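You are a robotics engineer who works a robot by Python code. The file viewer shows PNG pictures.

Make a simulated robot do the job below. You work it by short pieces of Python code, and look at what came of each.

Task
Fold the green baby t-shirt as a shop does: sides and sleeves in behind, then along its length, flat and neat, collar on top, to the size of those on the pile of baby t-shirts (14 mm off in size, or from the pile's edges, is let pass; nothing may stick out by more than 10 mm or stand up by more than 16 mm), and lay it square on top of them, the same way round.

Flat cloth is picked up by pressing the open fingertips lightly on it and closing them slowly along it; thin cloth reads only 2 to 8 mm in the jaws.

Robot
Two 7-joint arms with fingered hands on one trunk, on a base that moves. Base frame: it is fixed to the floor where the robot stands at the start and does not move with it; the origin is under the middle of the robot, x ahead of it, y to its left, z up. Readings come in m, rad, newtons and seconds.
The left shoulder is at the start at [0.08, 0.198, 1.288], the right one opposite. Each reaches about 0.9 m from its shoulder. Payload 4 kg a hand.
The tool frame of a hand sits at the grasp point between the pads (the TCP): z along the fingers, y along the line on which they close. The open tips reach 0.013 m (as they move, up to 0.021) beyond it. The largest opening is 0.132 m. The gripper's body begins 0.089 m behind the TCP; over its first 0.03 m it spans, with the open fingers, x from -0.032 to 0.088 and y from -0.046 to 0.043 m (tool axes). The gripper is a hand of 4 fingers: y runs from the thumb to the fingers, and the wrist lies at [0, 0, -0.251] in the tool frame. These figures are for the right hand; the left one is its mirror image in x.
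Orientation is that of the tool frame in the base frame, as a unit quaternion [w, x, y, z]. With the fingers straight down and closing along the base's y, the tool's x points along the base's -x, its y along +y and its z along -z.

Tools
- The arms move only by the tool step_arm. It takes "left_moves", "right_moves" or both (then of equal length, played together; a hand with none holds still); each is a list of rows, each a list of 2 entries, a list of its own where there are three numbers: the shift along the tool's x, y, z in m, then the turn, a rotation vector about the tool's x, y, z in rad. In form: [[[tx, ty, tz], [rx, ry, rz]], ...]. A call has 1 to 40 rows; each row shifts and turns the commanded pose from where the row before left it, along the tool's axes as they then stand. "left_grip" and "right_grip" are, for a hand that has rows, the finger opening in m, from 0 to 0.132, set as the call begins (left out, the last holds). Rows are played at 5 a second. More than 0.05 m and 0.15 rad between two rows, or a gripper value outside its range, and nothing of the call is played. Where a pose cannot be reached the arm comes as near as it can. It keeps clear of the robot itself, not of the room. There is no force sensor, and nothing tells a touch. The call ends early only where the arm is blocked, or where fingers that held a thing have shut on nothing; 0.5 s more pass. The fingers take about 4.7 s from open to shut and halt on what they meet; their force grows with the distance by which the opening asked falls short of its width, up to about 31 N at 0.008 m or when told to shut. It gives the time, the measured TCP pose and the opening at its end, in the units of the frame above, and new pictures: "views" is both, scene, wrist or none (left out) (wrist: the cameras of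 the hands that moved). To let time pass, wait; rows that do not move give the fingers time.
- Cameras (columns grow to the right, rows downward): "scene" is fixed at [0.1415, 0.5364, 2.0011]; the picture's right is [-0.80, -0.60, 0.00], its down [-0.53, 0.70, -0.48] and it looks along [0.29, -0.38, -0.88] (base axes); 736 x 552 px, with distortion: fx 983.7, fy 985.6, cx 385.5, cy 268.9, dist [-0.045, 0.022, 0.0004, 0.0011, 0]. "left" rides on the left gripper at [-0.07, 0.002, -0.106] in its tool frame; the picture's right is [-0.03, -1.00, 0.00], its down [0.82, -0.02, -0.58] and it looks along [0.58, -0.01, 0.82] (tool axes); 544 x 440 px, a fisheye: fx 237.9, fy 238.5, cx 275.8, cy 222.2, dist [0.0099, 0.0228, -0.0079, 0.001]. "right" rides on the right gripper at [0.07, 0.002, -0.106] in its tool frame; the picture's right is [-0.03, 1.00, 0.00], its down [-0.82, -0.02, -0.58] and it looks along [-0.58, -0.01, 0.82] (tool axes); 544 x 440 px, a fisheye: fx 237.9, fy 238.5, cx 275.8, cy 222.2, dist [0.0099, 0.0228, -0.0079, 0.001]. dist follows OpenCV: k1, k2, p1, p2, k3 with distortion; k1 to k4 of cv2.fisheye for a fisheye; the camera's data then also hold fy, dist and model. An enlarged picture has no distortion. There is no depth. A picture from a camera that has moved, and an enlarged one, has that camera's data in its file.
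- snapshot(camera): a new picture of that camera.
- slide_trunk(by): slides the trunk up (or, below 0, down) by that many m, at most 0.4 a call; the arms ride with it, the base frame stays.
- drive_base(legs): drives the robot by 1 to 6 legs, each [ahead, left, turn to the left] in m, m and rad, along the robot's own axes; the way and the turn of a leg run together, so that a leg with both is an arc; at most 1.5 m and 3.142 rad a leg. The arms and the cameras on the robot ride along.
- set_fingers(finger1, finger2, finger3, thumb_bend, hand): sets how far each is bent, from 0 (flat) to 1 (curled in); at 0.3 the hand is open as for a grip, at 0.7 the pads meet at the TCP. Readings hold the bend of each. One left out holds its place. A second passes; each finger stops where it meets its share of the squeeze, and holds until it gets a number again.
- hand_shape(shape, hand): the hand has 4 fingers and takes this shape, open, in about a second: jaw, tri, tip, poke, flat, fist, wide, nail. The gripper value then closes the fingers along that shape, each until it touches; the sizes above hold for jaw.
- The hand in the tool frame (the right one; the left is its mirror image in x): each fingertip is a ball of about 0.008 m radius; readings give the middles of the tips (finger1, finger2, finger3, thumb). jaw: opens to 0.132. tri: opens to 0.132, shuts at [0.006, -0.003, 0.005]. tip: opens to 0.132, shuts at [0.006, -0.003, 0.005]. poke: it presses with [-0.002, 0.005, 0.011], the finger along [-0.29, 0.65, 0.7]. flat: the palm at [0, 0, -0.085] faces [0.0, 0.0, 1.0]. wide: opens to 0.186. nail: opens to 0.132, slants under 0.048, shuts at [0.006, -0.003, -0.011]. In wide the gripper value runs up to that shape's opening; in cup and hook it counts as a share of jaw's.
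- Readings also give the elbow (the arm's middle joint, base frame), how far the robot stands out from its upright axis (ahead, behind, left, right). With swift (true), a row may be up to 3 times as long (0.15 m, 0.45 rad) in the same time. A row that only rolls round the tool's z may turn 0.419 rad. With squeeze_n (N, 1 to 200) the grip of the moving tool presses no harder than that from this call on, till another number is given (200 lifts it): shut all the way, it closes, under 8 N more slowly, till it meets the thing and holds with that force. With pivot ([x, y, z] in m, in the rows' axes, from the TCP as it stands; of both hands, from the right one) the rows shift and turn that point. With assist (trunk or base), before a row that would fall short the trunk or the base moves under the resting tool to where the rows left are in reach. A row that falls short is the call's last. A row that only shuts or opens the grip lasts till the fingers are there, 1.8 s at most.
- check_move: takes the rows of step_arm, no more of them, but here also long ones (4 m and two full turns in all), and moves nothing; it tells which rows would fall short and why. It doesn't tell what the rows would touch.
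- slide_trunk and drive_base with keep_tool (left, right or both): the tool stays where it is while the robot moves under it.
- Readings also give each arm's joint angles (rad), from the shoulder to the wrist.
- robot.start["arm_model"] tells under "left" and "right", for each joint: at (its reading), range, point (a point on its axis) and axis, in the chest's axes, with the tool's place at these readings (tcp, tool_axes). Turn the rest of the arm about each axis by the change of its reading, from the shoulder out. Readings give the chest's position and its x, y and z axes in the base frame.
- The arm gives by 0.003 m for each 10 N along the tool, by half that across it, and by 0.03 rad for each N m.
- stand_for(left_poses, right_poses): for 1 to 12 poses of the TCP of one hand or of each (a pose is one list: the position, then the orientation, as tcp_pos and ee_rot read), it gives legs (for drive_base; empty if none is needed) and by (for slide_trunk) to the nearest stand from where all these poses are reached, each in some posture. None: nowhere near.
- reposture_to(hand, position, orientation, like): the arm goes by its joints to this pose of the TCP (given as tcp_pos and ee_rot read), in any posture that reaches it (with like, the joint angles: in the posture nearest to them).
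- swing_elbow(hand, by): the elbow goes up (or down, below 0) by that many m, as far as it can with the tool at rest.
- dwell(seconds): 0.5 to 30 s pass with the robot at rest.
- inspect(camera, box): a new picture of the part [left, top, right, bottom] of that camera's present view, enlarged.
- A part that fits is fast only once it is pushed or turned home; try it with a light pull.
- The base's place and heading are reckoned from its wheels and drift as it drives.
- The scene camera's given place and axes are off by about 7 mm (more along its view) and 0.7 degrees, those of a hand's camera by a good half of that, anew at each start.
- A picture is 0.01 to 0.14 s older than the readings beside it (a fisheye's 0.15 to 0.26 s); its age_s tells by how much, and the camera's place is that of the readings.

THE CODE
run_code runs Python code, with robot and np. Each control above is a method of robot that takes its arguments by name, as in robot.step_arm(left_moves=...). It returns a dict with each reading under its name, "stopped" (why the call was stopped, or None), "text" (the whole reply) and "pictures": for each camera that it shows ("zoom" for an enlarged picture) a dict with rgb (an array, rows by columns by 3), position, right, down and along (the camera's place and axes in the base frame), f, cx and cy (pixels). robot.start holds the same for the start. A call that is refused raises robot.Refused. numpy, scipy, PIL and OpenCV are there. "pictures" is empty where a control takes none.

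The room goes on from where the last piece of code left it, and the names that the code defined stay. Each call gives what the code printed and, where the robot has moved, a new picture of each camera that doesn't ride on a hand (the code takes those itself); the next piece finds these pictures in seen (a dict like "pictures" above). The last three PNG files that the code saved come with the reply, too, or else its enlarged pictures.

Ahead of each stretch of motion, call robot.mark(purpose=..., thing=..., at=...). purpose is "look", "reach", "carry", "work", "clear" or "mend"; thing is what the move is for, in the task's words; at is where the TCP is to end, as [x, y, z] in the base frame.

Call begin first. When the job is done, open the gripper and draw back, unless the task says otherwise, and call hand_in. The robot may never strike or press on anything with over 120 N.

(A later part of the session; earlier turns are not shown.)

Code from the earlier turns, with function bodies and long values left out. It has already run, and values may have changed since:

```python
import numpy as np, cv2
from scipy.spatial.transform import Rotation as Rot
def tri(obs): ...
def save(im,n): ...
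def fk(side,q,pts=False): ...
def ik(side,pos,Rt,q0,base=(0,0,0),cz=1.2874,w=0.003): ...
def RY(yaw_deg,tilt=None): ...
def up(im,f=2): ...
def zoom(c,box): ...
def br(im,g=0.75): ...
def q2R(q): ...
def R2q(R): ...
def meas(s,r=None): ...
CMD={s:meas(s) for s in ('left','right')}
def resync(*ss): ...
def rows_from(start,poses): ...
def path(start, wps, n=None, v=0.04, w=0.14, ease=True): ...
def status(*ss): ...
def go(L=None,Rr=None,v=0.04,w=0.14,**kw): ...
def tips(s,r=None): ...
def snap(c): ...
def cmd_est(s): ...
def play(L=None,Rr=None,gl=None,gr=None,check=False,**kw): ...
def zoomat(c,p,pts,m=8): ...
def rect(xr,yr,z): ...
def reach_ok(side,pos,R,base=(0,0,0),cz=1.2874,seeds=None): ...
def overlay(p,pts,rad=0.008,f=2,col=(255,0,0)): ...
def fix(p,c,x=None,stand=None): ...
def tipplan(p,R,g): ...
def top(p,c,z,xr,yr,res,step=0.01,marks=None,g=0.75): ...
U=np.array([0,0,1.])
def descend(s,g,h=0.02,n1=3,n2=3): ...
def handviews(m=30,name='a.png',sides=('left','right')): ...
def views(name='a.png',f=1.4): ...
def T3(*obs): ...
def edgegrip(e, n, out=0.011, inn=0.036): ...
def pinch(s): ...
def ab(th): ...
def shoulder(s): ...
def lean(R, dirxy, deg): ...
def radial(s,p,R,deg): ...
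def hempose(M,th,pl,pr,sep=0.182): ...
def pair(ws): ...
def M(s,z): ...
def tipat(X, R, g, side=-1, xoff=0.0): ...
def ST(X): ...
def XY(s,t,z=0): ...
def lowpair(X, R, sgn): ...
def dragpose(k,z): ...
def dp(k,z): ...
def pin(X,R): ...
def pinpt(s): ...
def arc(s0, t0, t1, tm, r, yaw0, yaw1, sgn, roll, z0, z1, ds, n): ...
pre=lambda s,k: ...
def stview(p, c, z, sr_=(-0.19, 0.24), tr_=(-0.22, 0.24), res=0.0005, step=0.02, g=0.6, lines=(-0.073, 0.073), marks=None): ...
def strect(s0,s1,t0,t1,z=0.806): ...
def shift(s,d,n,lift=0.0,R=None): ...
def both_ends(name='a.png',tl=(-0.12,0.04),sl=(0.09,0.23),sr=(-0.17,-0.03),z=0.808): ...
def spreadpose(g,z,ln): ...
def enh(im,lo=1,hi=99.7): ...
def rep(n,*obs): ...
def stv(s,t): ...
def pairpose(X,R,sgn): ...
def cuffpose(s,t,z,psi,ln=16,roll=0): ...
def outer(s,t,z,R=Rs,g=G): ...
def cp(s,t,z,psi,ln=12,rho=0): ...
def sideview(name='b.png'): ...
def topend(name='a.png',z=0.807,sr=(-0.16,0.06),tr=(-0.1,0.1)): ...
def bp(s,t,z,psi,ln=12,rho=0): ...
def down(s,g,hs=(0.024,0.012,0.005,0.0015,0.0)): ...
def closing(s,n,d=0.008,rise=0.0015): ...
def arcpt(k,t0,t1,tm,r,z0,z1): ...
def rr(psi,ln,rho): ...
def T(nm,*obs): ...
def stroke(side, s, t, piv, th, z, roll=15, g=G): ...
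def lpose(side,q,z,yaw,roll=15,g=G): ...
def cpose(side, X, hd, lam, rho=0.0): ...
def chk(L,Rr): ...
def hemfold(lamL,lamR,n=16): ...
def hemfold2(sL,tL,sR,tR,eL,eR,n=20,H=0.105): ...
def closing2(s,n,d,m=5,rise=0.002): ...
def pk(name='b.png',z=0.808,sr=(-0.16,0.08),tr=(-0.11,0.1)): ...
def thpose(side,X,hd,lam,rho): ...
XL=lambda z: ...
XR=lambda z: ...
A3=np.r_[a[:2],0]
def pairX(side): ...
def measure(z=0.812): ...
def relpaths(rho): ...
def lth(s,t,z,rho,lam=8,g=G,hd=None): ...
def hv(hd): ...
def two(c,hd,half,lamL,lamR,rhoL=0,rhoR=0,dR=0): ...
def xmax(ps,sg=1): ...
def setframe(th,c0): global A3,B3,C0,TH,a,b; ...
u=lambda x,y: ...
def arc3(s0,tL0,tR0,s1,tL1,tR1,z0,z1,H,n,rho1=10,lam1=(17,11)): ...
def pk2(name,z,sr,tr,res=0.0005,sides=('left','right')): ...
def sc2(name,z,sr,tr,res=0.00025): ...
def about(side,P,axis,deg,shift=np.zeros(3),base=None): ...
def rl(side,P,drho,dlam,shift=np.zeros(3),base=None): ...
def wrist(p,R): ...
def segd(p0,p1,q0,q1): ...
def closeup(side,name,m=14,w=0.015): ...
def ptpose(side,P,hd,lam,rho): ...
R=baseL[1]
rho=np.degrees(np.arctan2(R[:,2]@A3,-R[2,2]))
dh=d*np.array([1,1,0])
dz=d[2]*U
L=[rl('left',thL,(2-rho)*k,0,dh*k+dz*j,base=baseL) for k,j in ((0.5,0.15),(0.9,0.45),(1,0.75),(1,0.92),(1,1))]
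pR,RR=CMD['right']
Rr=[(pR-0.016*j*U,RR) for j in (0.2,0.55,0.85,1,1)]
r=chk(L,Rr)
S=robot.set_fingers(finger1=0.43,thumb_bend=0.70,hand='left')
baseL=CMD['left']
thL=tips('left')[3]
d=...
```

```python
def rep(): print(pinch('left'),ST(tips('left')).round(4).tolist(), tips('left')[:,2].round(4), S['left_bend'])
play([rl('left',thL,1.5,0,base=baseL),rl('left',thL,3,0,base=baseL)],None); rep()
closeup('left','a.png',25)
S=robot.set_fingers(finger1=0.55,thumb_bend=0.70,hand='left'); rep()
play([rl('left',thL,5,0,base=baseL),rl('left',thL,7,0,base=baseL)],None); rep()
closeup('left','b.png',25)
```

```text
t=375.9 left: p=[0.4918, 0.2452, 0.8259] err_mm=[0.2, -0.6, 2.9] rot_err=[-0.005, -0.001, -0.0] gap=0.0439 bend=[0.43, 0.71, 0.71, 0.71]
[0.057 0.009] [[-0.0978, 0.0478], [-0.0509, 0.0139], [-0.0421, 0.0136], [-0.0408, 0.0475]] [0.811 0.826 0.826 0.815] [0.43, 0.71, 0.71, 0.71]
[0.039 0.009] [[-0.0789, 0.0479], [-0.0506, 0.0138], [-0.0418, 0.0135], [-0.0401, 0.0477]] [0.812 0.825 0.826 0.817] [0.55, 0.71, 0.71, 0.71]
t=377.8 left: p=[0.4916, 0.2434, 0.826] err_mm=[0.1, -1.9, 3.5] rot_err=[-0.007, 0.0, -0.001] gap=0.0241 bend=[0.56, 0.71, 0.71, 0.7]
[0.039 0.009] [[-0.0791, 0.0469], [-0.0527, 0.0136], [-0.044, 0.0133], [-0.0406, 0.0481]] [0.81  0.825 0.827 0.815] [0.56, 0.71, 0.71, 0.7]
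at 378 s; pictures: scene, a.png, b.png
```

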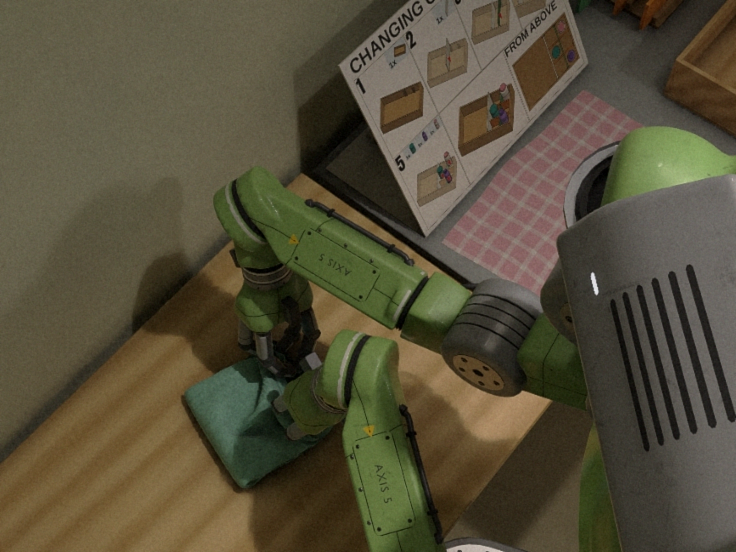

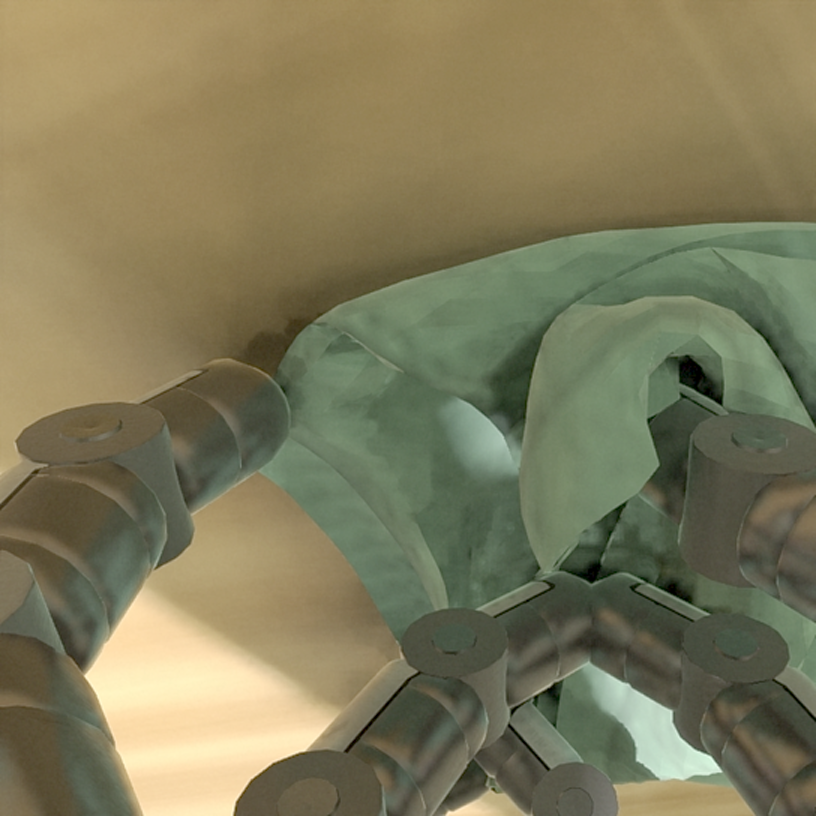

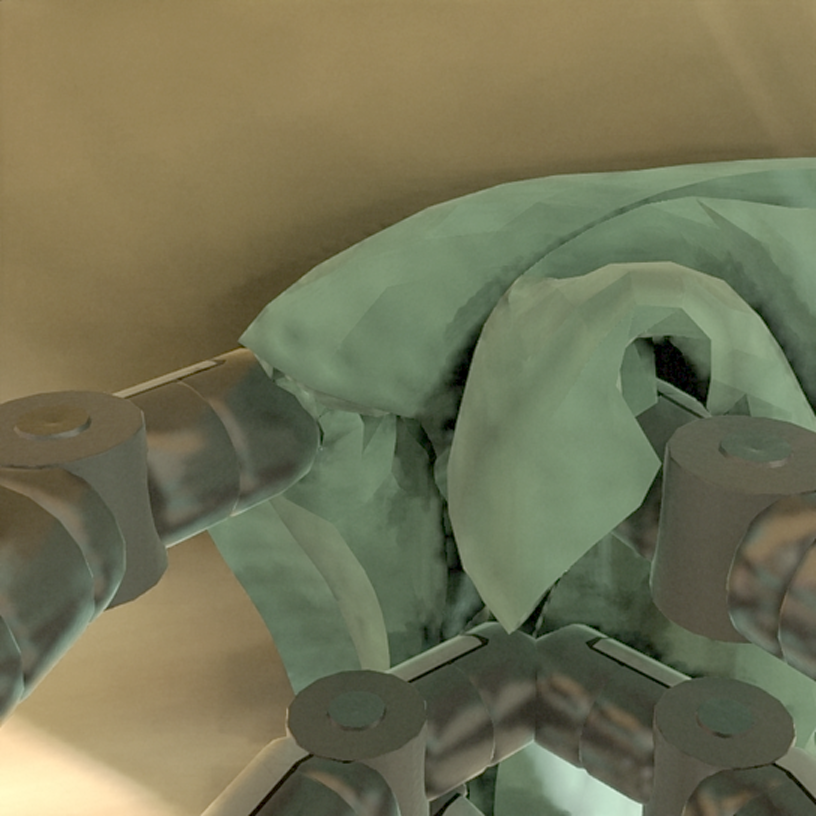

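```python
S=robot.set_fingers(finger1=0.62,thumb_bend=0.70,hand='left'); rep()
play([rl('left',thL,9.5,0,base=baseL),rl('left',thL,12,0,base=baseL)],None); rep()
closeup('left','a.png',25)
S=robot.set_fingers(finger1=0.76,thumb_bend=0.72,hand='left'); rep()
closeup('left','b.png',25)
```

```text
[0.028 0.009] [[-0.0669, 0.0475], [-0.0519, 0.0137], [-0.0432, 0.0135], [-0.0394, 0.0478]] [0.81  0.825 0.826 0.815] [0.62, 0.71, 0.71, 0.7]
t=379.8 left: p=[0.4913, 0.2427, 0.8251] err_mm=[-0.0, -2.0, 3.3] rot_err=[-0.033, 0.013, 0.001] gap=0.012 bend=[0.63, 0.71, 0.71, 0.7]
[0.027 0.009] [[-0.0668, 0.0479], [-0.0534, 0.0137], [-0.0447, 0.0134], [-0.04, 0.0483]] [0.81  0.824 0.826 0.816] [0.63, 0.71, 0.71, 0.7]
[0.02  0.009] [[-0.0584, 0.0484], [-0.0523, 0.0138], [-0.0437, 0.0135], [-0.039, 0.0485]] [0.813 0.823 0.825 0.816] [0.69, 0.71, 0.71, 0.69]
at 381 s; pictures: scene, a.png, b.png
```

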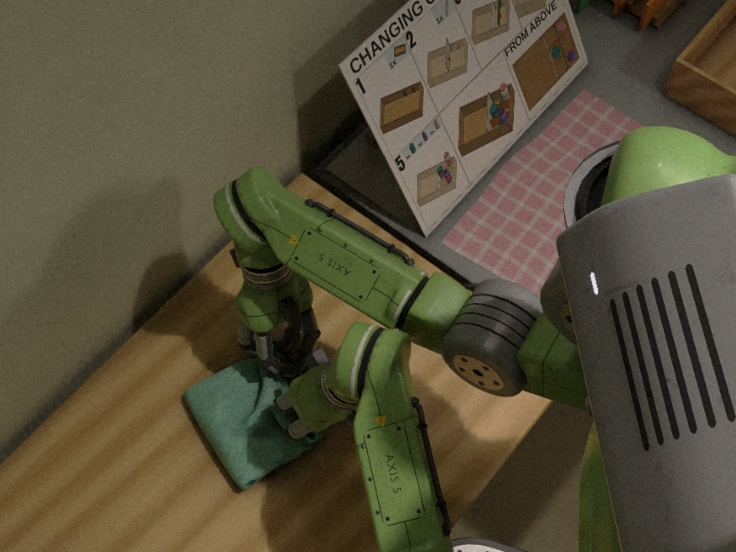

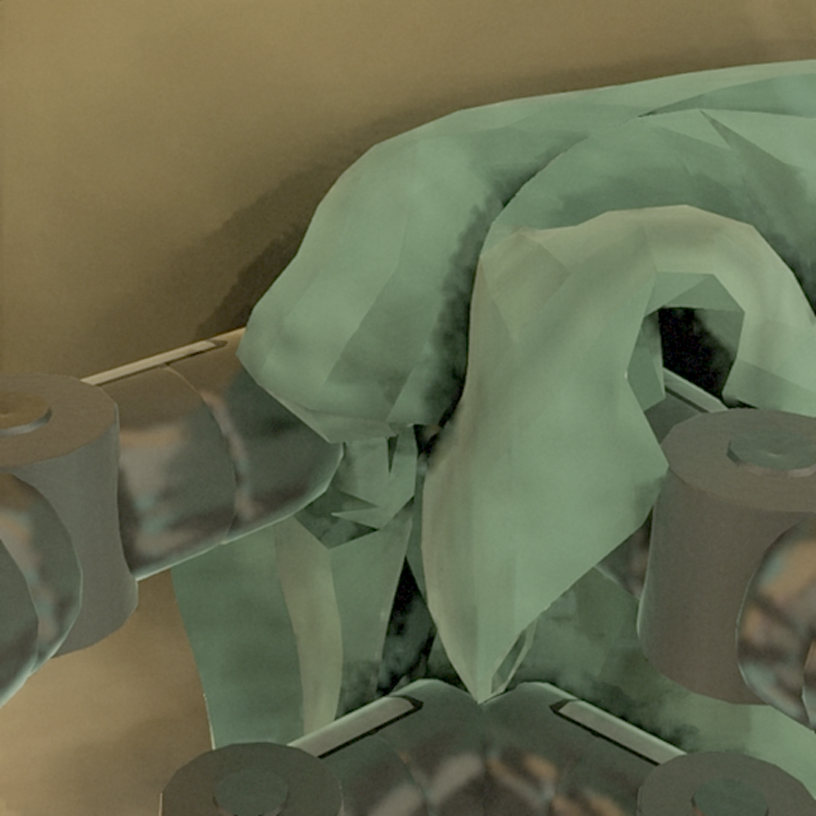

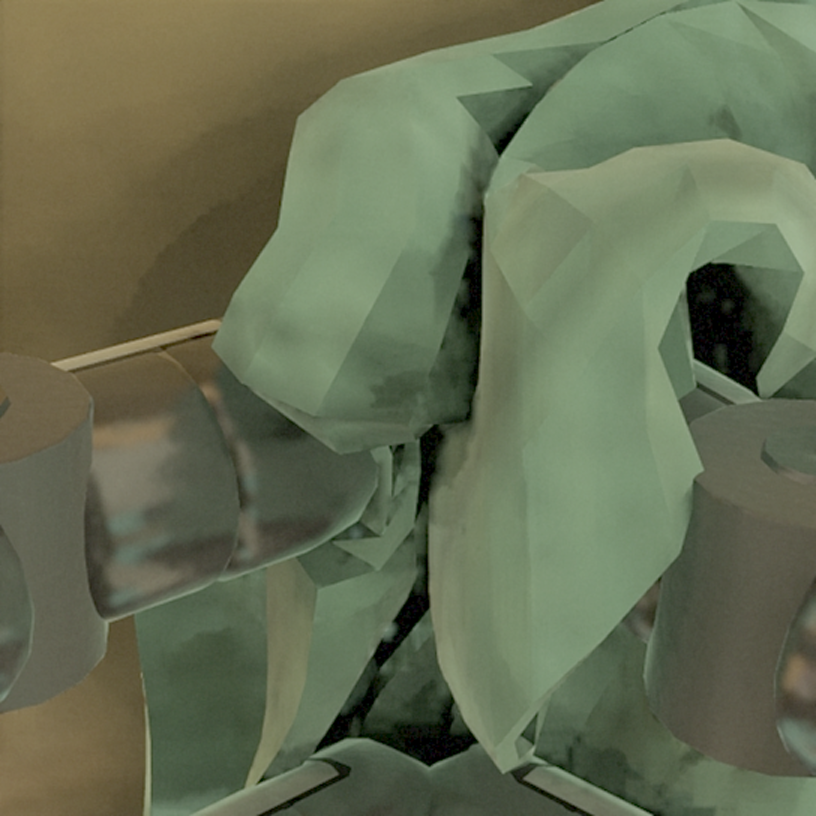

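```python
sc2('b.png',0.815,(-0.12,0.11),(-0.11,0.11))
cL=tips('left')[[0,3]].mean(0); cR=tips('right')[[0,3]].mean(0); print(ST(cL),cL[2],ST(cR),cR[2])
robot.mark(purpose='carry',thing='folded green baby t-shirt',at=[0.66,0.71,0.88])
L=[rl('left',cL,-d,0,h*U+e*A3) for d,h,e in ((1,0.006,0.0),(3,0.015,0.001),(5,0.026,0.003),(7,0.034,0.005),(7.5,0.037,0.006))]
Rr=[rl('right',cR,0,0,h*U+e*A3) for h,e in ((0.001,0),(0.006,0.001),(0.016,0.003),(0.024,0.005),(0.027,0.006))]
r=chk(L,Rr); print(r[:100]); assert r.startswith('every')
play(L,Rr)
print(pinch('left'),pinch('right'))
closeup('left','c.png',50)
views('a.png')
```

```text
[-0.049  0.048] 0.8144972430304309 [-0.065 -0.056] 0.8222516220366638
every row is in reach
t=382.2 left: p=[0.4934, 0.2524, 0.8574] err_mm=[0.2, 1.0, -1.3] rot_err=[-0.026, 0.006, 0.002] gap=0.0042 bend=[0.7, 0.71, 0.71, 0.69]
t=382.2 right: p=[0.5563, 0.2117, 0.8563] err_mm=[-0.4, 0.7, -0.3] rot_err=[0.0, 0.002, 0.0] gap=0.0027 bend=[0.72, 0.71, 0.71, 0.69]
[0.018 0.009] [0.016 0.009]
at 382 s; pictures: scene, b.png, c.png, a.png
```

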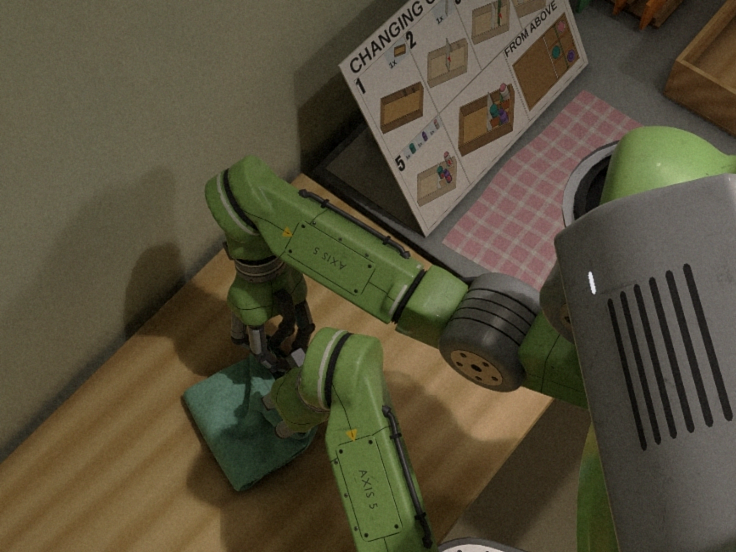

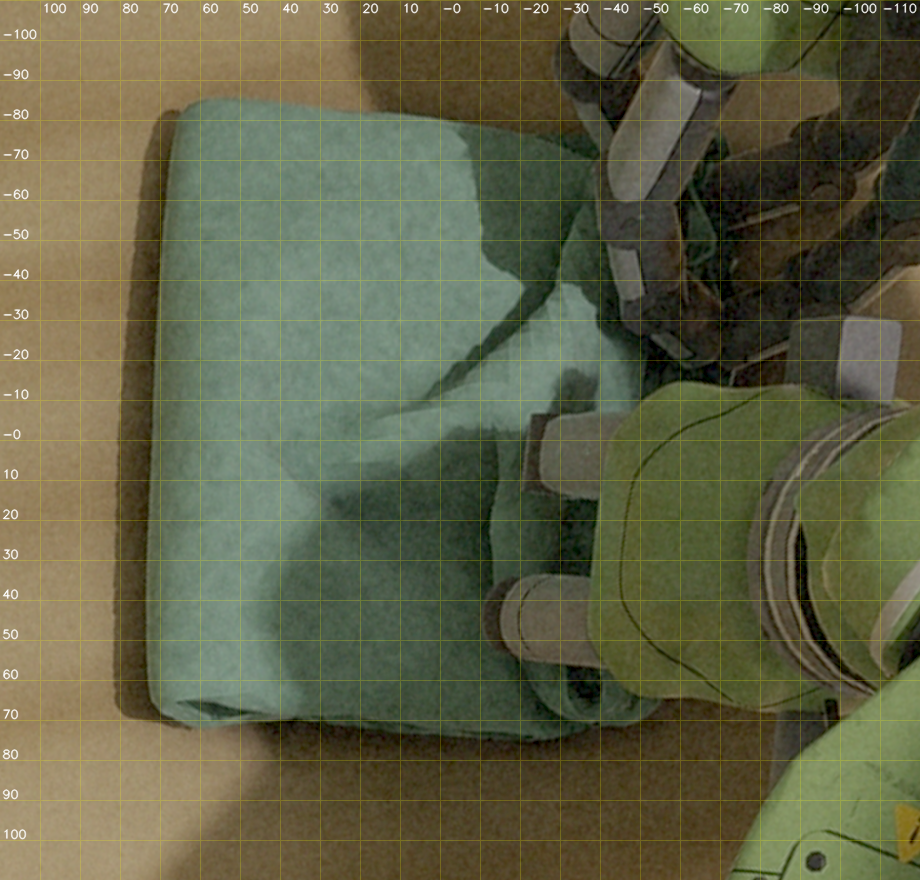

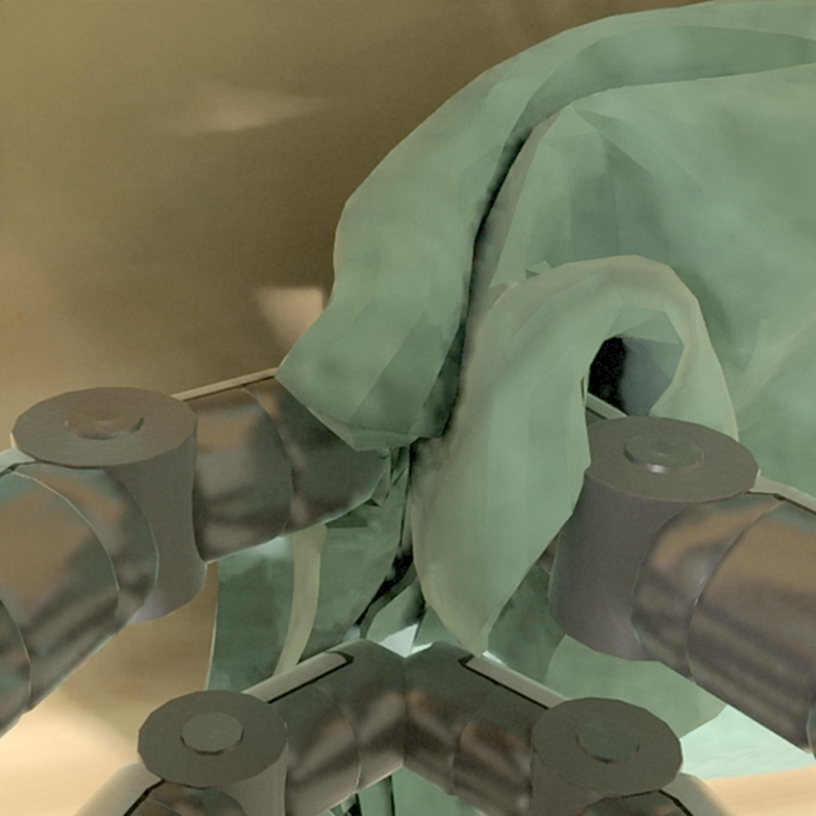

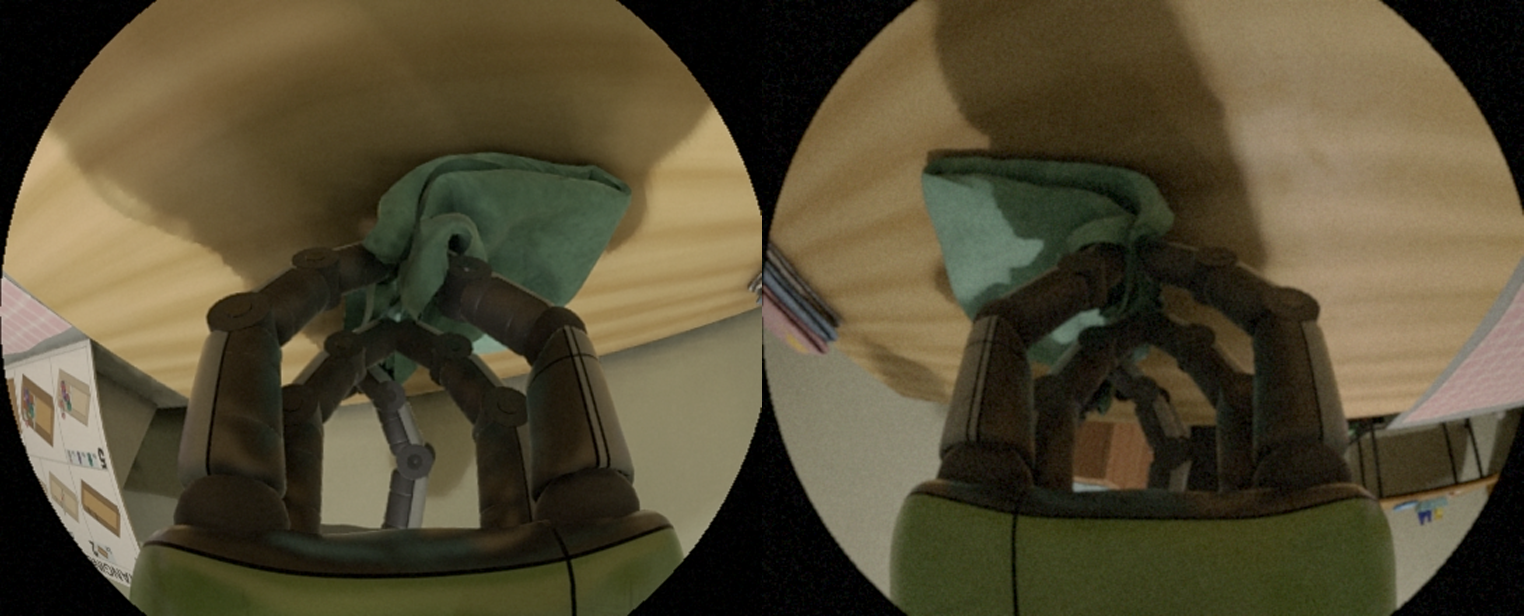

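```python
resync()
cur=np.array(S['robot x, y, heading']); print(cur,S['stands out'],S['chest position'],S['trunk travel left (down, up)'])
def Rz(h): return Rot.from_euler('z',h).as_matrix()
def emu(pose,stand,dz):
    p,R=pose; Q=Rz(cur[2]-stand[2])
    return (Q@(p-np.r_[stand[:2],0])+np.r_[cur[:2],0]-dz*U, Q@R)
PH=-5.5; PF=np.array([0.520,0.722,0]); 
def PP(u,v,z,PF_=None,PH_=None):
    h=PH if PH_ is None else PH_; F=PF if PF_ is None else PF_
    return F+u*np.r_[hv(h)[:2],0]+v*np.r_[hv(h+90)[:2],0]+z*U
def pair(u,z,rho,lamL=16,lamR=16,du=0,dz=0,v=0,half=0.053):
    return (cpose('left',PP(u-du/2,v+half,z-dz/2),PH,lamL,rho),cpose('right',PP(u+du/2,v-half,z+dz/2),PH,lamR,rho))
seq=[pair(-0.05,1.025,10),pair(0.0,1.0,10),pair(0.06,0.94,5),pair(0.13,0.875,-5),pair(0.17,0.88,-5),pair(0.19,0.87,0)]
print([round(xmax([q[1]]),3) for q in seq],[round(xmax([q[0]],-1),3) for q in seq])
def trial(stand,dz,seq=seq):
    L=[emu(q[0],stand,dz) for q in seq]; Rr=[emu(q[1],stand,dz) for q in seq]
    pl=path(CMD['left'],L,n=36); pr=path(CMD['right'],Rr,n=36)
    return chk(pl,pr)
for stand in ((0.09,0.48,np.radians(10)),(0.09,0.55,np.radians(10))):
    for dz in (0,0.07,0.135):
        try: print(stand,dz,trial(np.array(stand),dz)[:230].replace('\n',' | '))
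        except Exception as e: print(stand,dz,'ERR',str(e)[:200])
```

```text
[0.069 0.266 0.352] [0.54, 0.28, 0.32, 0.34] [0.0705, 0.2656, 1.2869] [-0.697, 0.143]
[np.float64(0.511), np.float64(0.561), np.float64(0.627), np.float64(0.712), np.float64(0.752), np.float64(0.762)] [np.float64(0.524), np.float64(0.574), np.float64(0.638), np.float64(0.724), np.float64(0.764), np.float64(0.774)]
(0.09, 0.48, np.float64(0.17453292519943295)) 0 left hand would fall short: row 14, 15, 16, 17, 18, 19, 20, 21 (row 14: joint 3, 6 at its end (1 is at the shoulder); short by 0.015 m and 0.07 rad; another posture of the arm reaches the last pose; with assist the robot looks for
(0.09, 0.48, np.float64(0.17453292519943295)) 0.07 every row is in reach
(0.09, 0.48, np.float64(0.17453292519943295)) 0.135 left hand would fall short: row 33, 34, 36 (row 33: joint 7 at its end (1 is at the shoulder); short by 0.007 m and 0.0 rad; the last pose is in reach with the trunk moved by -0.1 m; with assist the robot looks for a place from wh
(0.09, 0.55, np.float64(0.17453292519943295)) 0 left hand would fall short: row 14, 15, 16, 17, 18 (row 14: joint 3, 6 at its end (1 is at the shoulder); short by 0.008 m and 0.035 rad; another posture of the arm reaches the last pose; with assist the robot looks for a place fr
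(0.09, 0.55, np.float64(0.17453292519943295)) 0.07 every row is in reach
(0.09, 0.55, np.float64(0.17453292519943295)) 0.135 left hand would fall short: row 34 (row 34: the arm is stretched; short by 0.015 m and 0.0 rad; the last pose is in reach with the trunk moved by -0.05 m; with assist the robot looks for a place from which the rows are in reach) | r
at 382 s; pictures: scene
```

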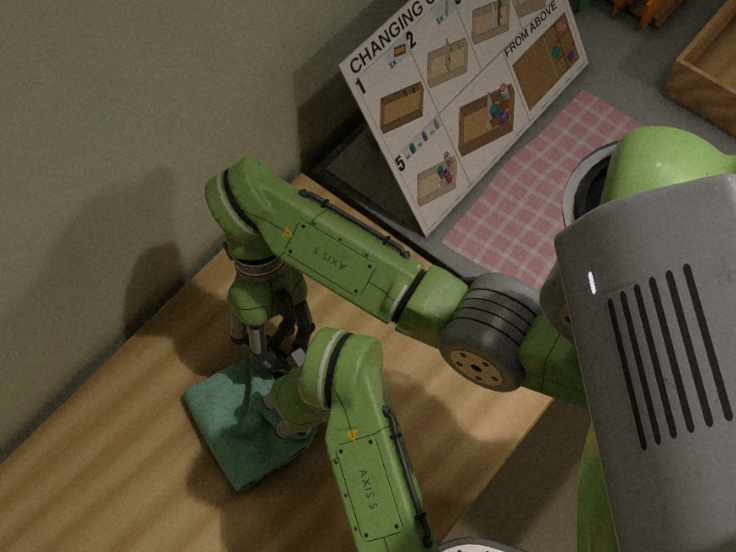

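```python
STAND=np.array([0.08,0.49,np.radians(10)])
print(trial(STAND,0.07)[:200])
S=robot.slide_trunk(by=0.07); print(S['stopped'],S['chest position']); resync(); status()
print(pinch('left'),pinch('right'))
cL=pairX('left'); cR=pairX('right'); print(ST(cL),cL[2],ST(cR),cR[2])
def hang(c,hd,z,rho,lamL,lamR,du=0,dz=0.012,half=0.053):
    f=np.r_[hv(hd)[:2],0]; l=np.r_[hv(hd+90)[:2],0]; c=np.r_[c[:2],0]
    return (cpose('left',c+half*l+du/2*f+(z-dz/2)*U,hd,lamL,rho),cpose('right',c-half*l-du/2*f+(z+dz/2)*U,hd,lamR,rho))
cur=np.array(S['robot x, y, heading'])
cw=[emu(q,STAND,0) for q in hang(PP(-0.045,0,0),PH,1.022,10,16,16)]
cc=(cw[0][0]+cw[1][0])/2; print(cc)
W=[hang(XY(-0.01,-0.003),74,0.965,6,19,16,0.006,0.008),hang(XY(0.03,0.0),70,1.0,7,18,16),hang(np.array([0.49,0.42]),45,1.02,10,17,16),tuple(cw)]
pl=path(CMD['left'],[w[0] for w in W],n=26); pr=path(CMD['right'],[w[1] for w in W],n=26)
def sep(pl,pr):
    return [np.linalg.norm((p+R@np.array([-0.018,0,0.005]))-(q+Q@np.array([0.018,0,0.005]))).round(4) for (p,R),(q,Q) in zip(pl,pr)]
print(np.array(sep(pl,pr))); print(chk(pl,pr)[:300])
views('a.png')
```

```text
left hand would fall short: row 35 (row 35: the arm is stretched; short by 0.009 m and 0.035 rad; the last pose is in reach with the trunk moved by -0.05 m; with assist the robot looks for a place fro
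None [0.0706, 0.2655, 1.3558]
t=383.8 left: p=[0.4934, 0.2518, 0.9276] err_mm=[0.0, 0.0, 0.0] rot_err=[0.0, 0.0, 0.0] gap=0.0042 bend=[0.7, 0.71, 0.71, 0.69]
t=383.8 right: p=[0.5565, 0.2114, 0.9257] err_mm=[0.0, 0.0, 0.0] rot_err=[0.0, 0.0, 0.0] gap=0.0027 bend=[0.72, 0.71, 0.71, 0.69]
[0.018 0.009] [0.016 0.009]
[-0.04   0.048] 0.9167540999604061 [-0.061 -0.055] 0.9160346919225604
[0.415 0.568 1.032]
[0.106 0.106 0.107 0.108 0.108 0.109 0.112 0.115 0.117 0.117 0.116 0.115 0.113 0.111 0.11  0.109 0.108 0.107 0.107 0.106 0.106 0.106 0.106 0.106 0.106 0.107]
every row is in reach
at 384 s; pictures: scene, a.png
```

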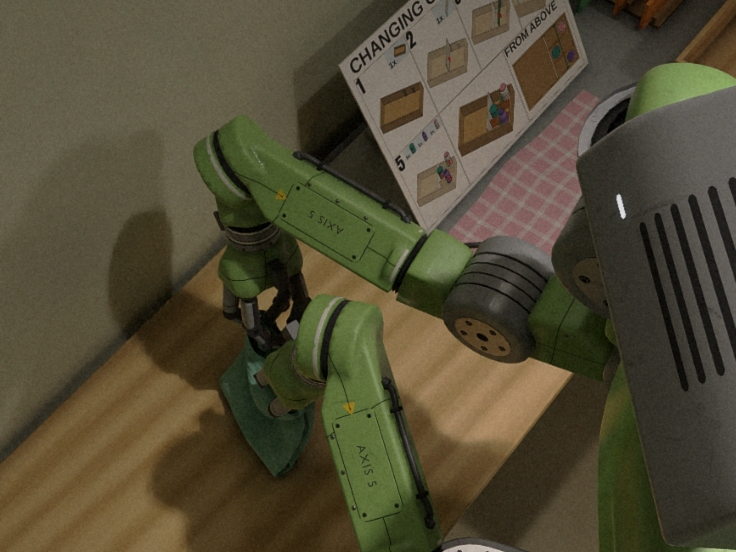

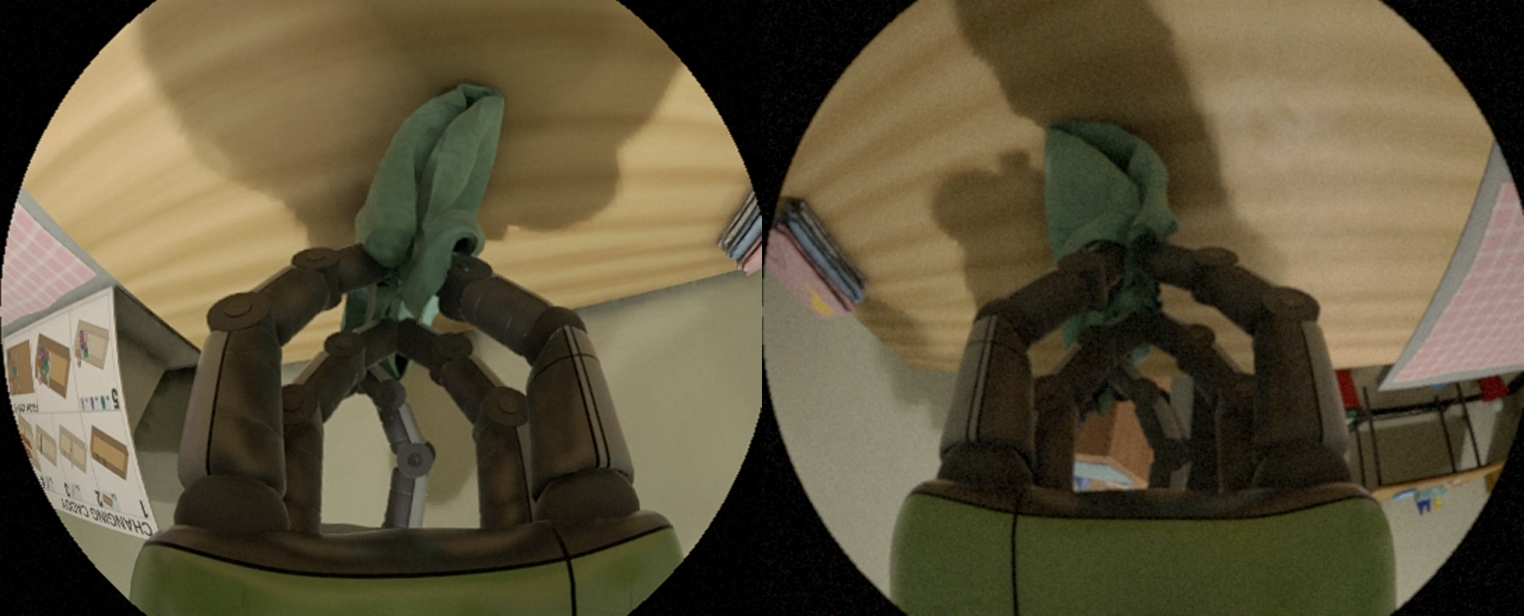

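```python
from scipy.interpolate import PchipInterpolator as PI
def pairpose(q):
    x,y,z,hd,rhoL,rhoR,lamL,lamR,du,dz,half=q
    f=np.r_[hv(hd)[:2],0]; l=np.r_[hv(hd+90)[:2],0]; c=np.array([x,y,0])
    return (cpose('left',c+half*l+du/2*f+(z-dz/2)*U,hd,lamL,rhoL),cpose('right',c-half*l-du/2*f+(z+dz/2)*U,hd,lamR,rhoR))
def pairnow(hd):
    f=np.r_[hv(hd)[:2],0]; l=np.r_[hv(hd+90)[:2],0]
    A,B=pairX('left'),pairX('right'); c=(A+B)/2; o=[]
    for s in ('left','right'):
        z=CMD[s][1][:,2]; o.append((np.degrees(np.arctan2(z@f,-z[2])),abs(np.degrees(np.arcsin(z@l)))))
    return np.array([c[0],c[1],c[2],hd,o[0][0],o[1][0],o[0][1],o[1][1],(A-B)@f,B[2]-A[2],(A-B)@l/2])
def pairpath(Q,n):
    Q=np.array(Q,float); d=np.r_[0,np.cumsum(np.maximum(np.linalg.norm(np.diff(Q[:,:3],axis=0),axis=1),np.abs(np.diff(Q[:,3]))*0.003)+1e-4)]
    wt=np.ones(n); 
    if n>=6: wt[:3]=(0.3,0.6,0.85); wt[-3:]=(0.85,0.6,0.3)
    ks=np.cumsum(wt)/wt.sum(); F=PI(d/d[-1],Q,axis=0); P=[pairpose(F(k)) for k in ks]
    return [p[0] for p in P],[p[1] for p in P]
q0=pairnow(74); print(q0.round(4)); t0=pairpose(q0); print(t0[0][0]-CMD['left'][0],t0[1][0]-CMD['right'][0])
STAND=np.array([0.088,0.495,np.radians(10)])
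cw=emu((PP(-0.045,0,0),np.eye(3)),STAND,0)[0]; hdc=PH+np.degrees(cur[2]-STAND[2]); print(cw,hdc)
c1=XY(-0.02,-0.003); c2=XY(0.04,0.005)
Q=[q0,[c1[0],c1[1],0.962,74,6,7,19,16,0.006,0.008,0.0525],[c2[0],c2[1],1.0,66,7,7,18,16,0,0.012,0.053],[0.495,0.43,1.018,42,10,10,17,16,0,0.012,0.053],[cw[0],cw[1],1.022,hdc,10,10,16,16,0,0.012,0.053]]
pl,pr=pairpath(Q,24); r=chk(pl,pr); print(np.array(sep(pl,pr)),r[:200]); assert r.startswith('every')
play(pl,pr)
print(pinch('left'),pinch('right'))
views('a.png')
```

```text
[ 0.526  0.233  0.916 74.     5.082  7.444 20.133 15.938  0.021 -0.001  0.051]
[0. 0. 0.] [0. 0. 0.]
[0.41  0.562 0.   ] 4.668114388604977
[0.105 0.105 0.105 0.105 0.106 0.106 0.106 0.107 0.107 0.107 0.107 0.107 0.107 0.107 0.107 0.107 0.107 0.107 0.107 0.107 0.107 0.107 0.107 0.107] every row is in reach
t=390.0 left: p=[0.4051, 0.5995, 1.0249] err_mm=[0.2, 0.7, -0.7] rot_err=[-0.003, 0.004, 0.001] gap=0.004 bend=[0.7, 0.71, 0.71, 0.69]
t=390.0 right: p=[0.4119, 0.5249, 1.0389] err_mm=[1.0, 0.1, 1.3] rot_err=[0.002, 0.0, -0.001] gap=0.0025 bend=[0.73, 0.71, 0.71, 0.69]
[0.018 0.009] [0.017 0.009]
at 390 s; pictures: scene, a.png
```

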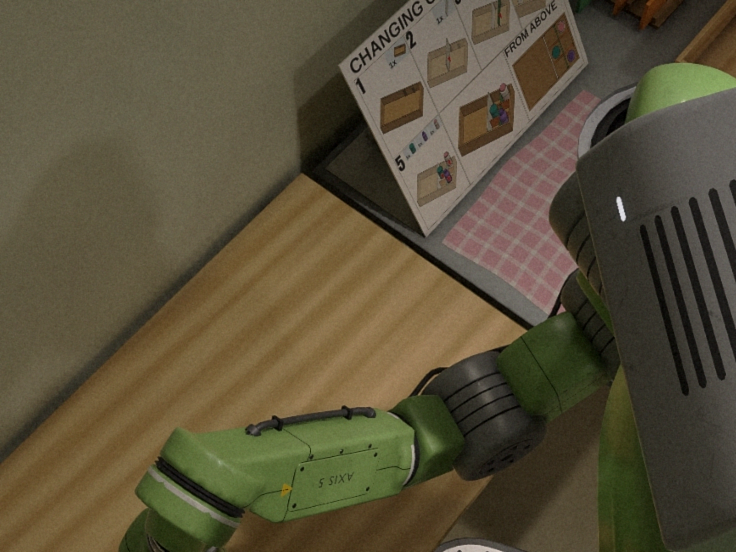

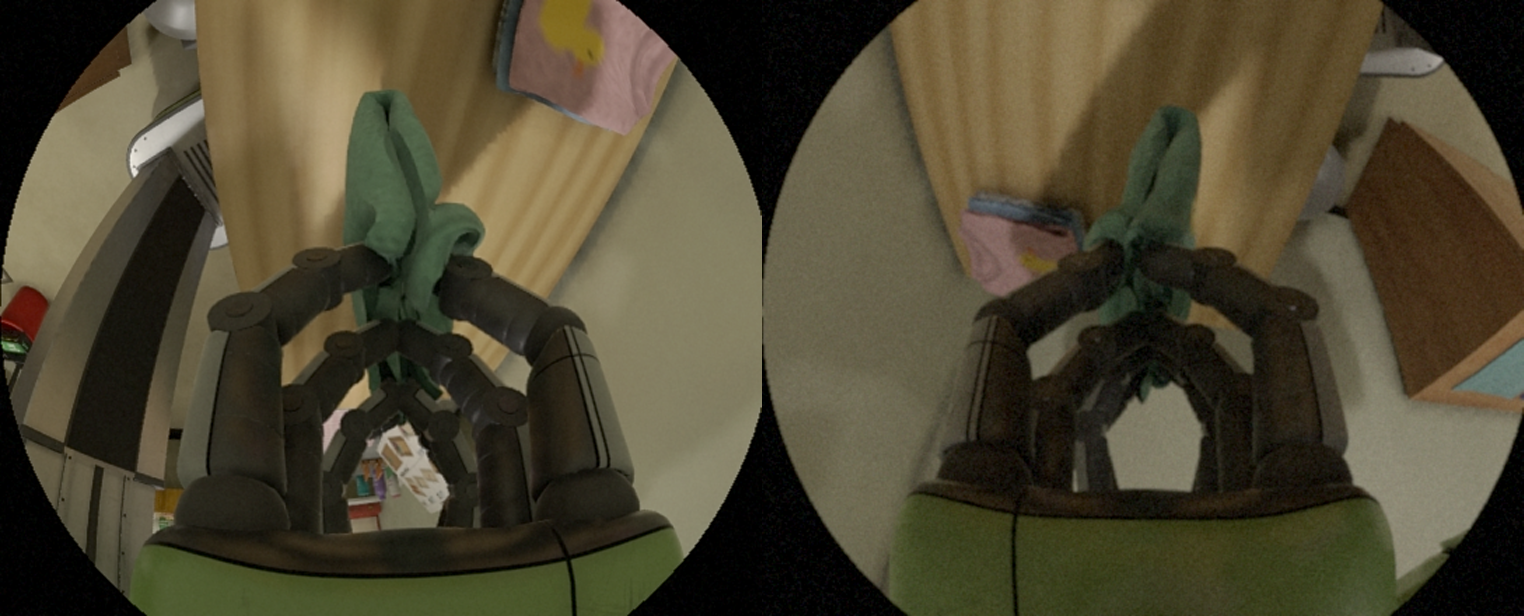

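```python
dw=STAND[:2]-cur[:2]; dh=STAND[2]-cur[2]; hm=cur[2]+dh/2
leg=[float(dw@[np.cos(hm),np.sin(hm)]),float(dw@[-np.sin(hm),np.cos(hm)]),float(dh)]; print(leg)
robot.mark(purpose='carry',thing='folded green baby t-shirt',at=PP(-0.045,0,1.03).tolist())
S=robot.drive_base(legs=[leg]); print(S['stopped'],S['robot x, y, heading']); resync(); status()
print(pinch('left'),pinch('right'),pairnow(PH).round(4))
views('a.png')
```

```text
[0.07767572657633687, 0.21633996741434103, -0.17746707480056703]
stopped in leg 1: the robot was blocked (the scanner: something stands in the base's way); the commanded pose is now the measured one [0.0743, 0.3239, 0.31]
t=394.1 left: p=[0.4212, 0.6413, 1.0248] err_mm=[0.0, 0.0, 0.0] rot_err=[0.0, 0.0, 0.0] gap=0.004 bend=[0.7, 0.71, 0.71, 0.69]
t=394.1 right: p=[0.4245, 0.566, 1.0382] err_mm=[0.0, 0.0, 0.0] rot_err=[0.0, 0.0, 0.0] gap=0.0025 bend=[0.73, 0.71, 0.71, 0.69]
[0.018 0.009] [0.017 0.009] [ 0.424  0.604  1.022 -5.5   11.681  7.819 14.86  17.223 -0.015  0.013  0.053]
at 394 s; pictures: scene, a.png
```

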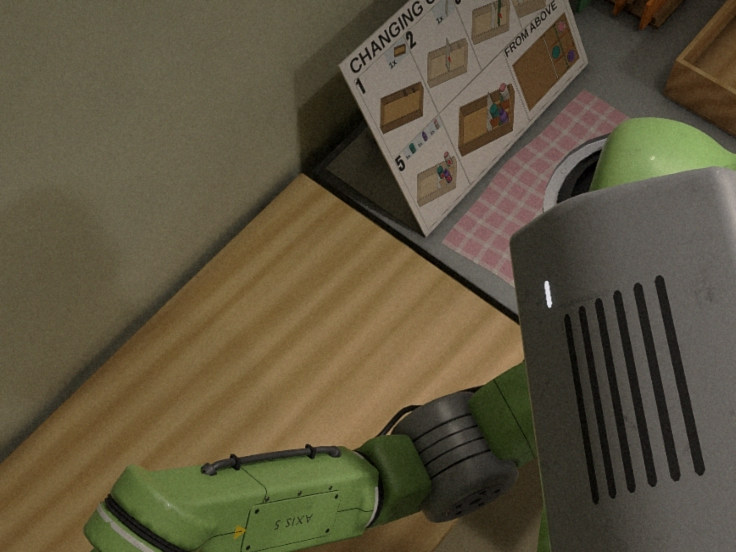

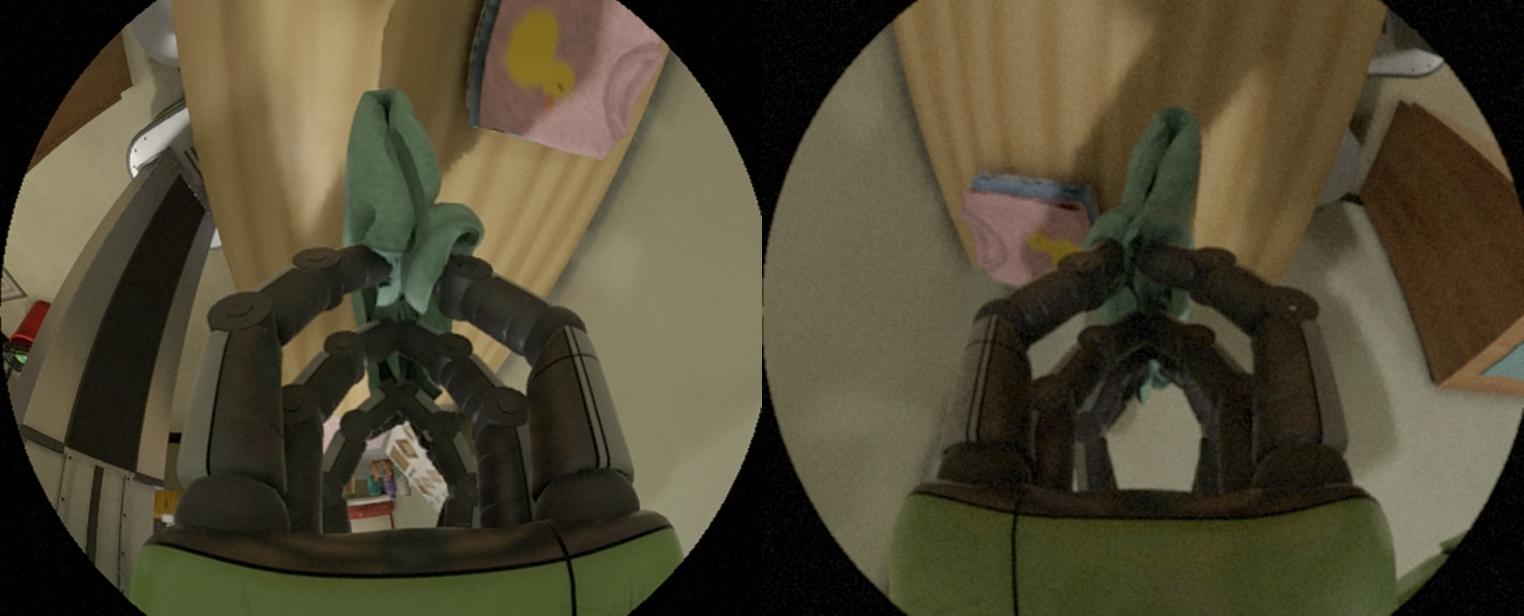

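```python
print(S['text'][:1500])
ims=[]
for c in ('left','right'):
    p=snap(c); p=p['pictures'][c] if 'pictures' in p else p
    ims.append(top(p,c,0.0,(-0.5,0.9),(-0.2,1.2),0.002,step=0.1))
save(np.hstack(ims),'a.png')
st=robot.start['pictures']; print(st.keys())
save(np.hstack([cv2.resize(br(st[c]['rgb']),None,fx=1.4,fy=1.4) for c in ('left','right') if c in st]),'b.png')
```

```text
time: 394.1
left_tcp_pos: [0.4212, 0.6413, 1.0248]
left_ee_rot: [0.038, 0.701, -0.694, 0.159]
left_finger_gap: 0.004
left_shape: fingers
left_bend: [0.7, 0.71, 0.71, 0.69]
left_fingertips: [[-0.0181, 0.0097, 0.0029], [0.0173, 0.0034, 0.0065], [0.0175, -0.0054, 0.0066], [-0.0187, -0.0086, 0.0054]]
left_joint angles: [0.227, -0.635, 1.531, 1.183, 1.595, -2.786, -2.264]
left_elbow: [0.132, 0.564, 1.146]
right_tcp_pos: [0.4245, 0.566, 1.0382]
right_ee_rot: [-0.159, 0.718, -0.677, -0.04]
right_finger_gap: 0.0025
right_shape: fingers
right_bend: [0.73, 0.71, 0.71, 0.69]
right_fingertips: [[0.0181, 0.0048, 0.0002], [-0.0185, 0.0044, 0.0057], [-0.0182, -0.0042, 0.0064], [0.0188, -0.0118, 0.0058]]
right_joint angles: [-0.773, -0.192, 1.058, 1.389, 2.159, 2.489, 0.042]
right_elbow: [0.261, 0.265, 1.112]
trunk travel left (down, up): [-0.768, 0.072]
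robot x, y, heading: [0.0743, 0.3239, 0.31]
stands out: [0.49, 0.28, 0.33, 0.3]
chest position: [0.0708, 0.3253, 1.358]
chest axes: [[0.9531, 0.3025, -0.0015], [-0.3025, 0.9531, -0.0008], [0.0012, 0.0012, 1.0]]
stopped in leg 1: the robot was blocked (the scanner: something stands in the base's way); the commanded pose is now the measured one
dict_keys(['scene', 'right', 'left'])
at 394 s; pictures: a.png, b.png
```

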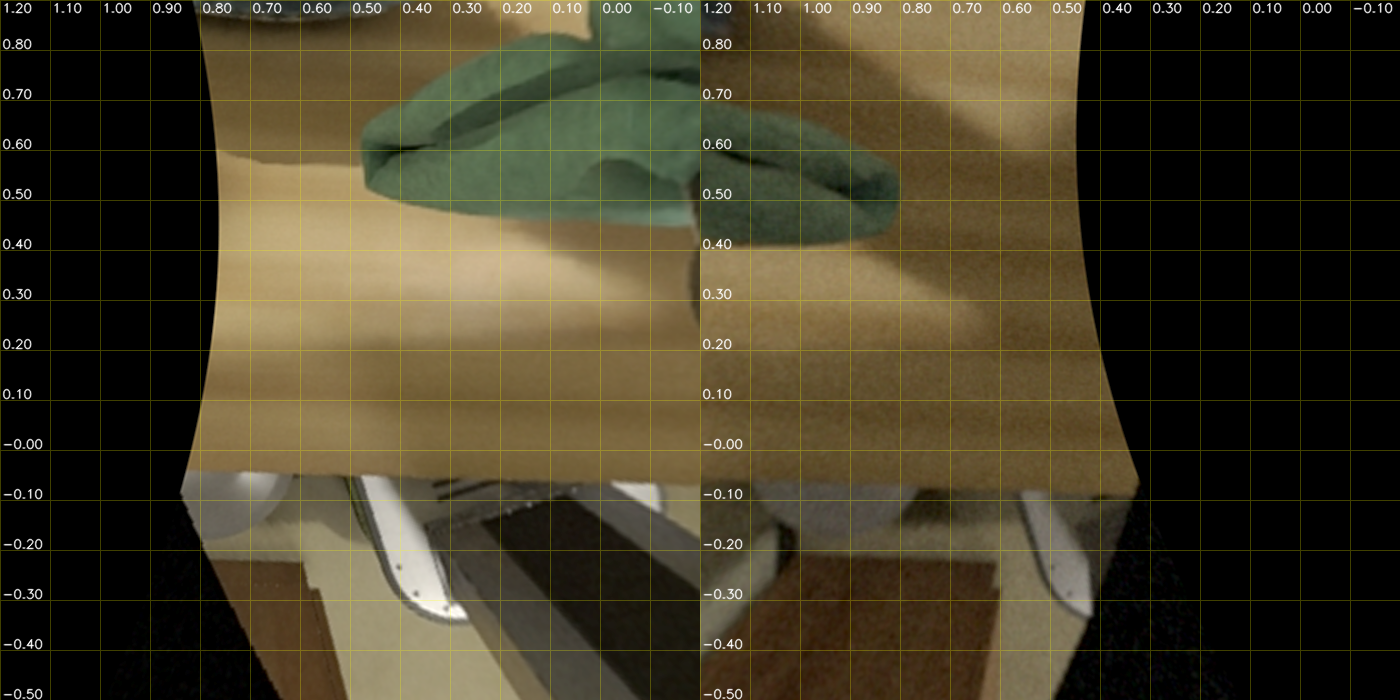

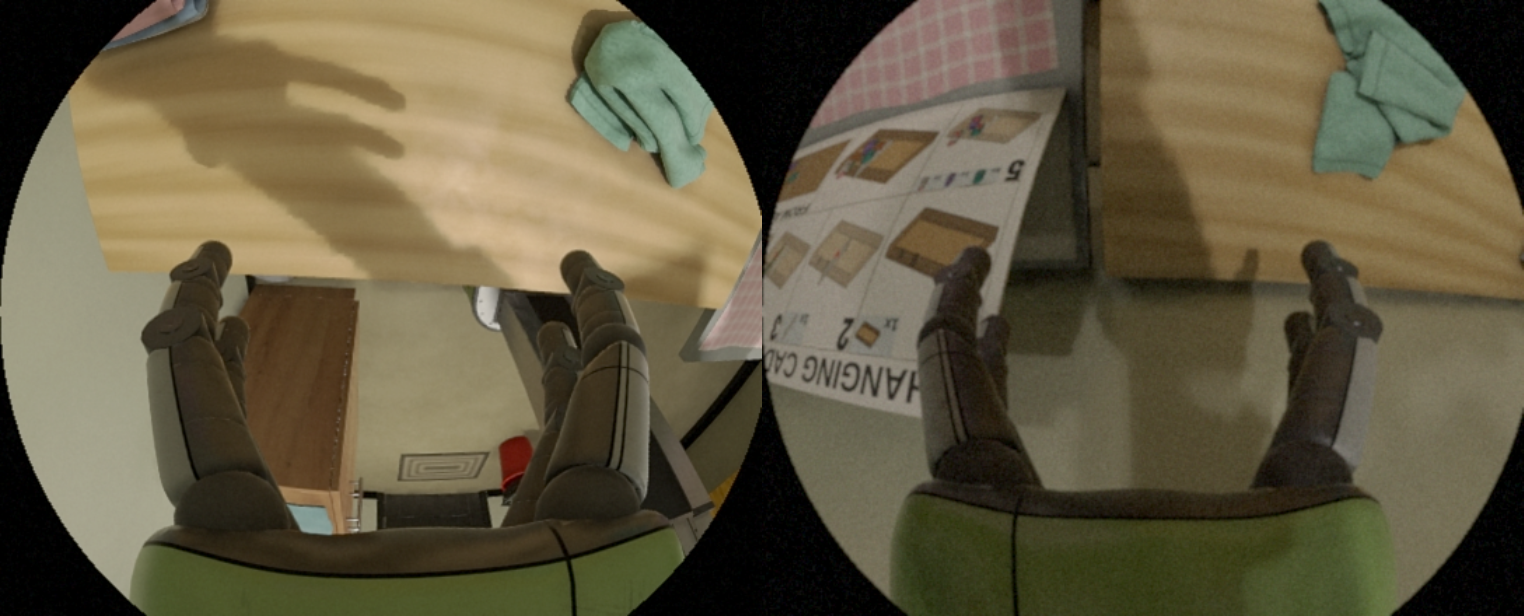

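```python
def pic(c):
    p=snap(c); return p['pictures'][c] if 'pictures' in p else p
PL=pic('left'); PR=pic('right')
def grid_img(im,f,step=20,x0=0,y0=0):
    im=cv2.resize(br(im,0.6),None,fx=f,fy=f,interpolation=cv2.INTER_CUBIC).copy()
    for x in range((x0//step+1)*step,x0+int(im.shape[1]/f),step):
        X=int((x-x0+0.5)*f); cv2.line(im,(X,0),(X,8),(255,255,0),1); cv2.putText(im,str(x),(X-10,20),0,0.35,(255,255,0),1,cv2.LINE_AA)
    for y in range((y0//step+1)*step,y0+int(im.shape[0]/f),step):
        Y=int((y-y0+0.5)*f); cv2.line(im,(0,Y),(8,Y),(255,255,0),1); cv2.putText(im,str(y),(10,Y+4),0,0.35,(255,255,0),1,cv2.LINE_AA)
    return im
save(np.hstack([grid_img(PL['rgb'][0:440,0:220],2.5),grid_img(PR['rgb'][0:440,324:544],2.5,x0=324)]),'a.png')
print(PL['position'],PR['position'])
```

```text
[0.403 0.737 1.106] [0.412 0.469 1.12 ]
at 394 s; pictures: a.png
```

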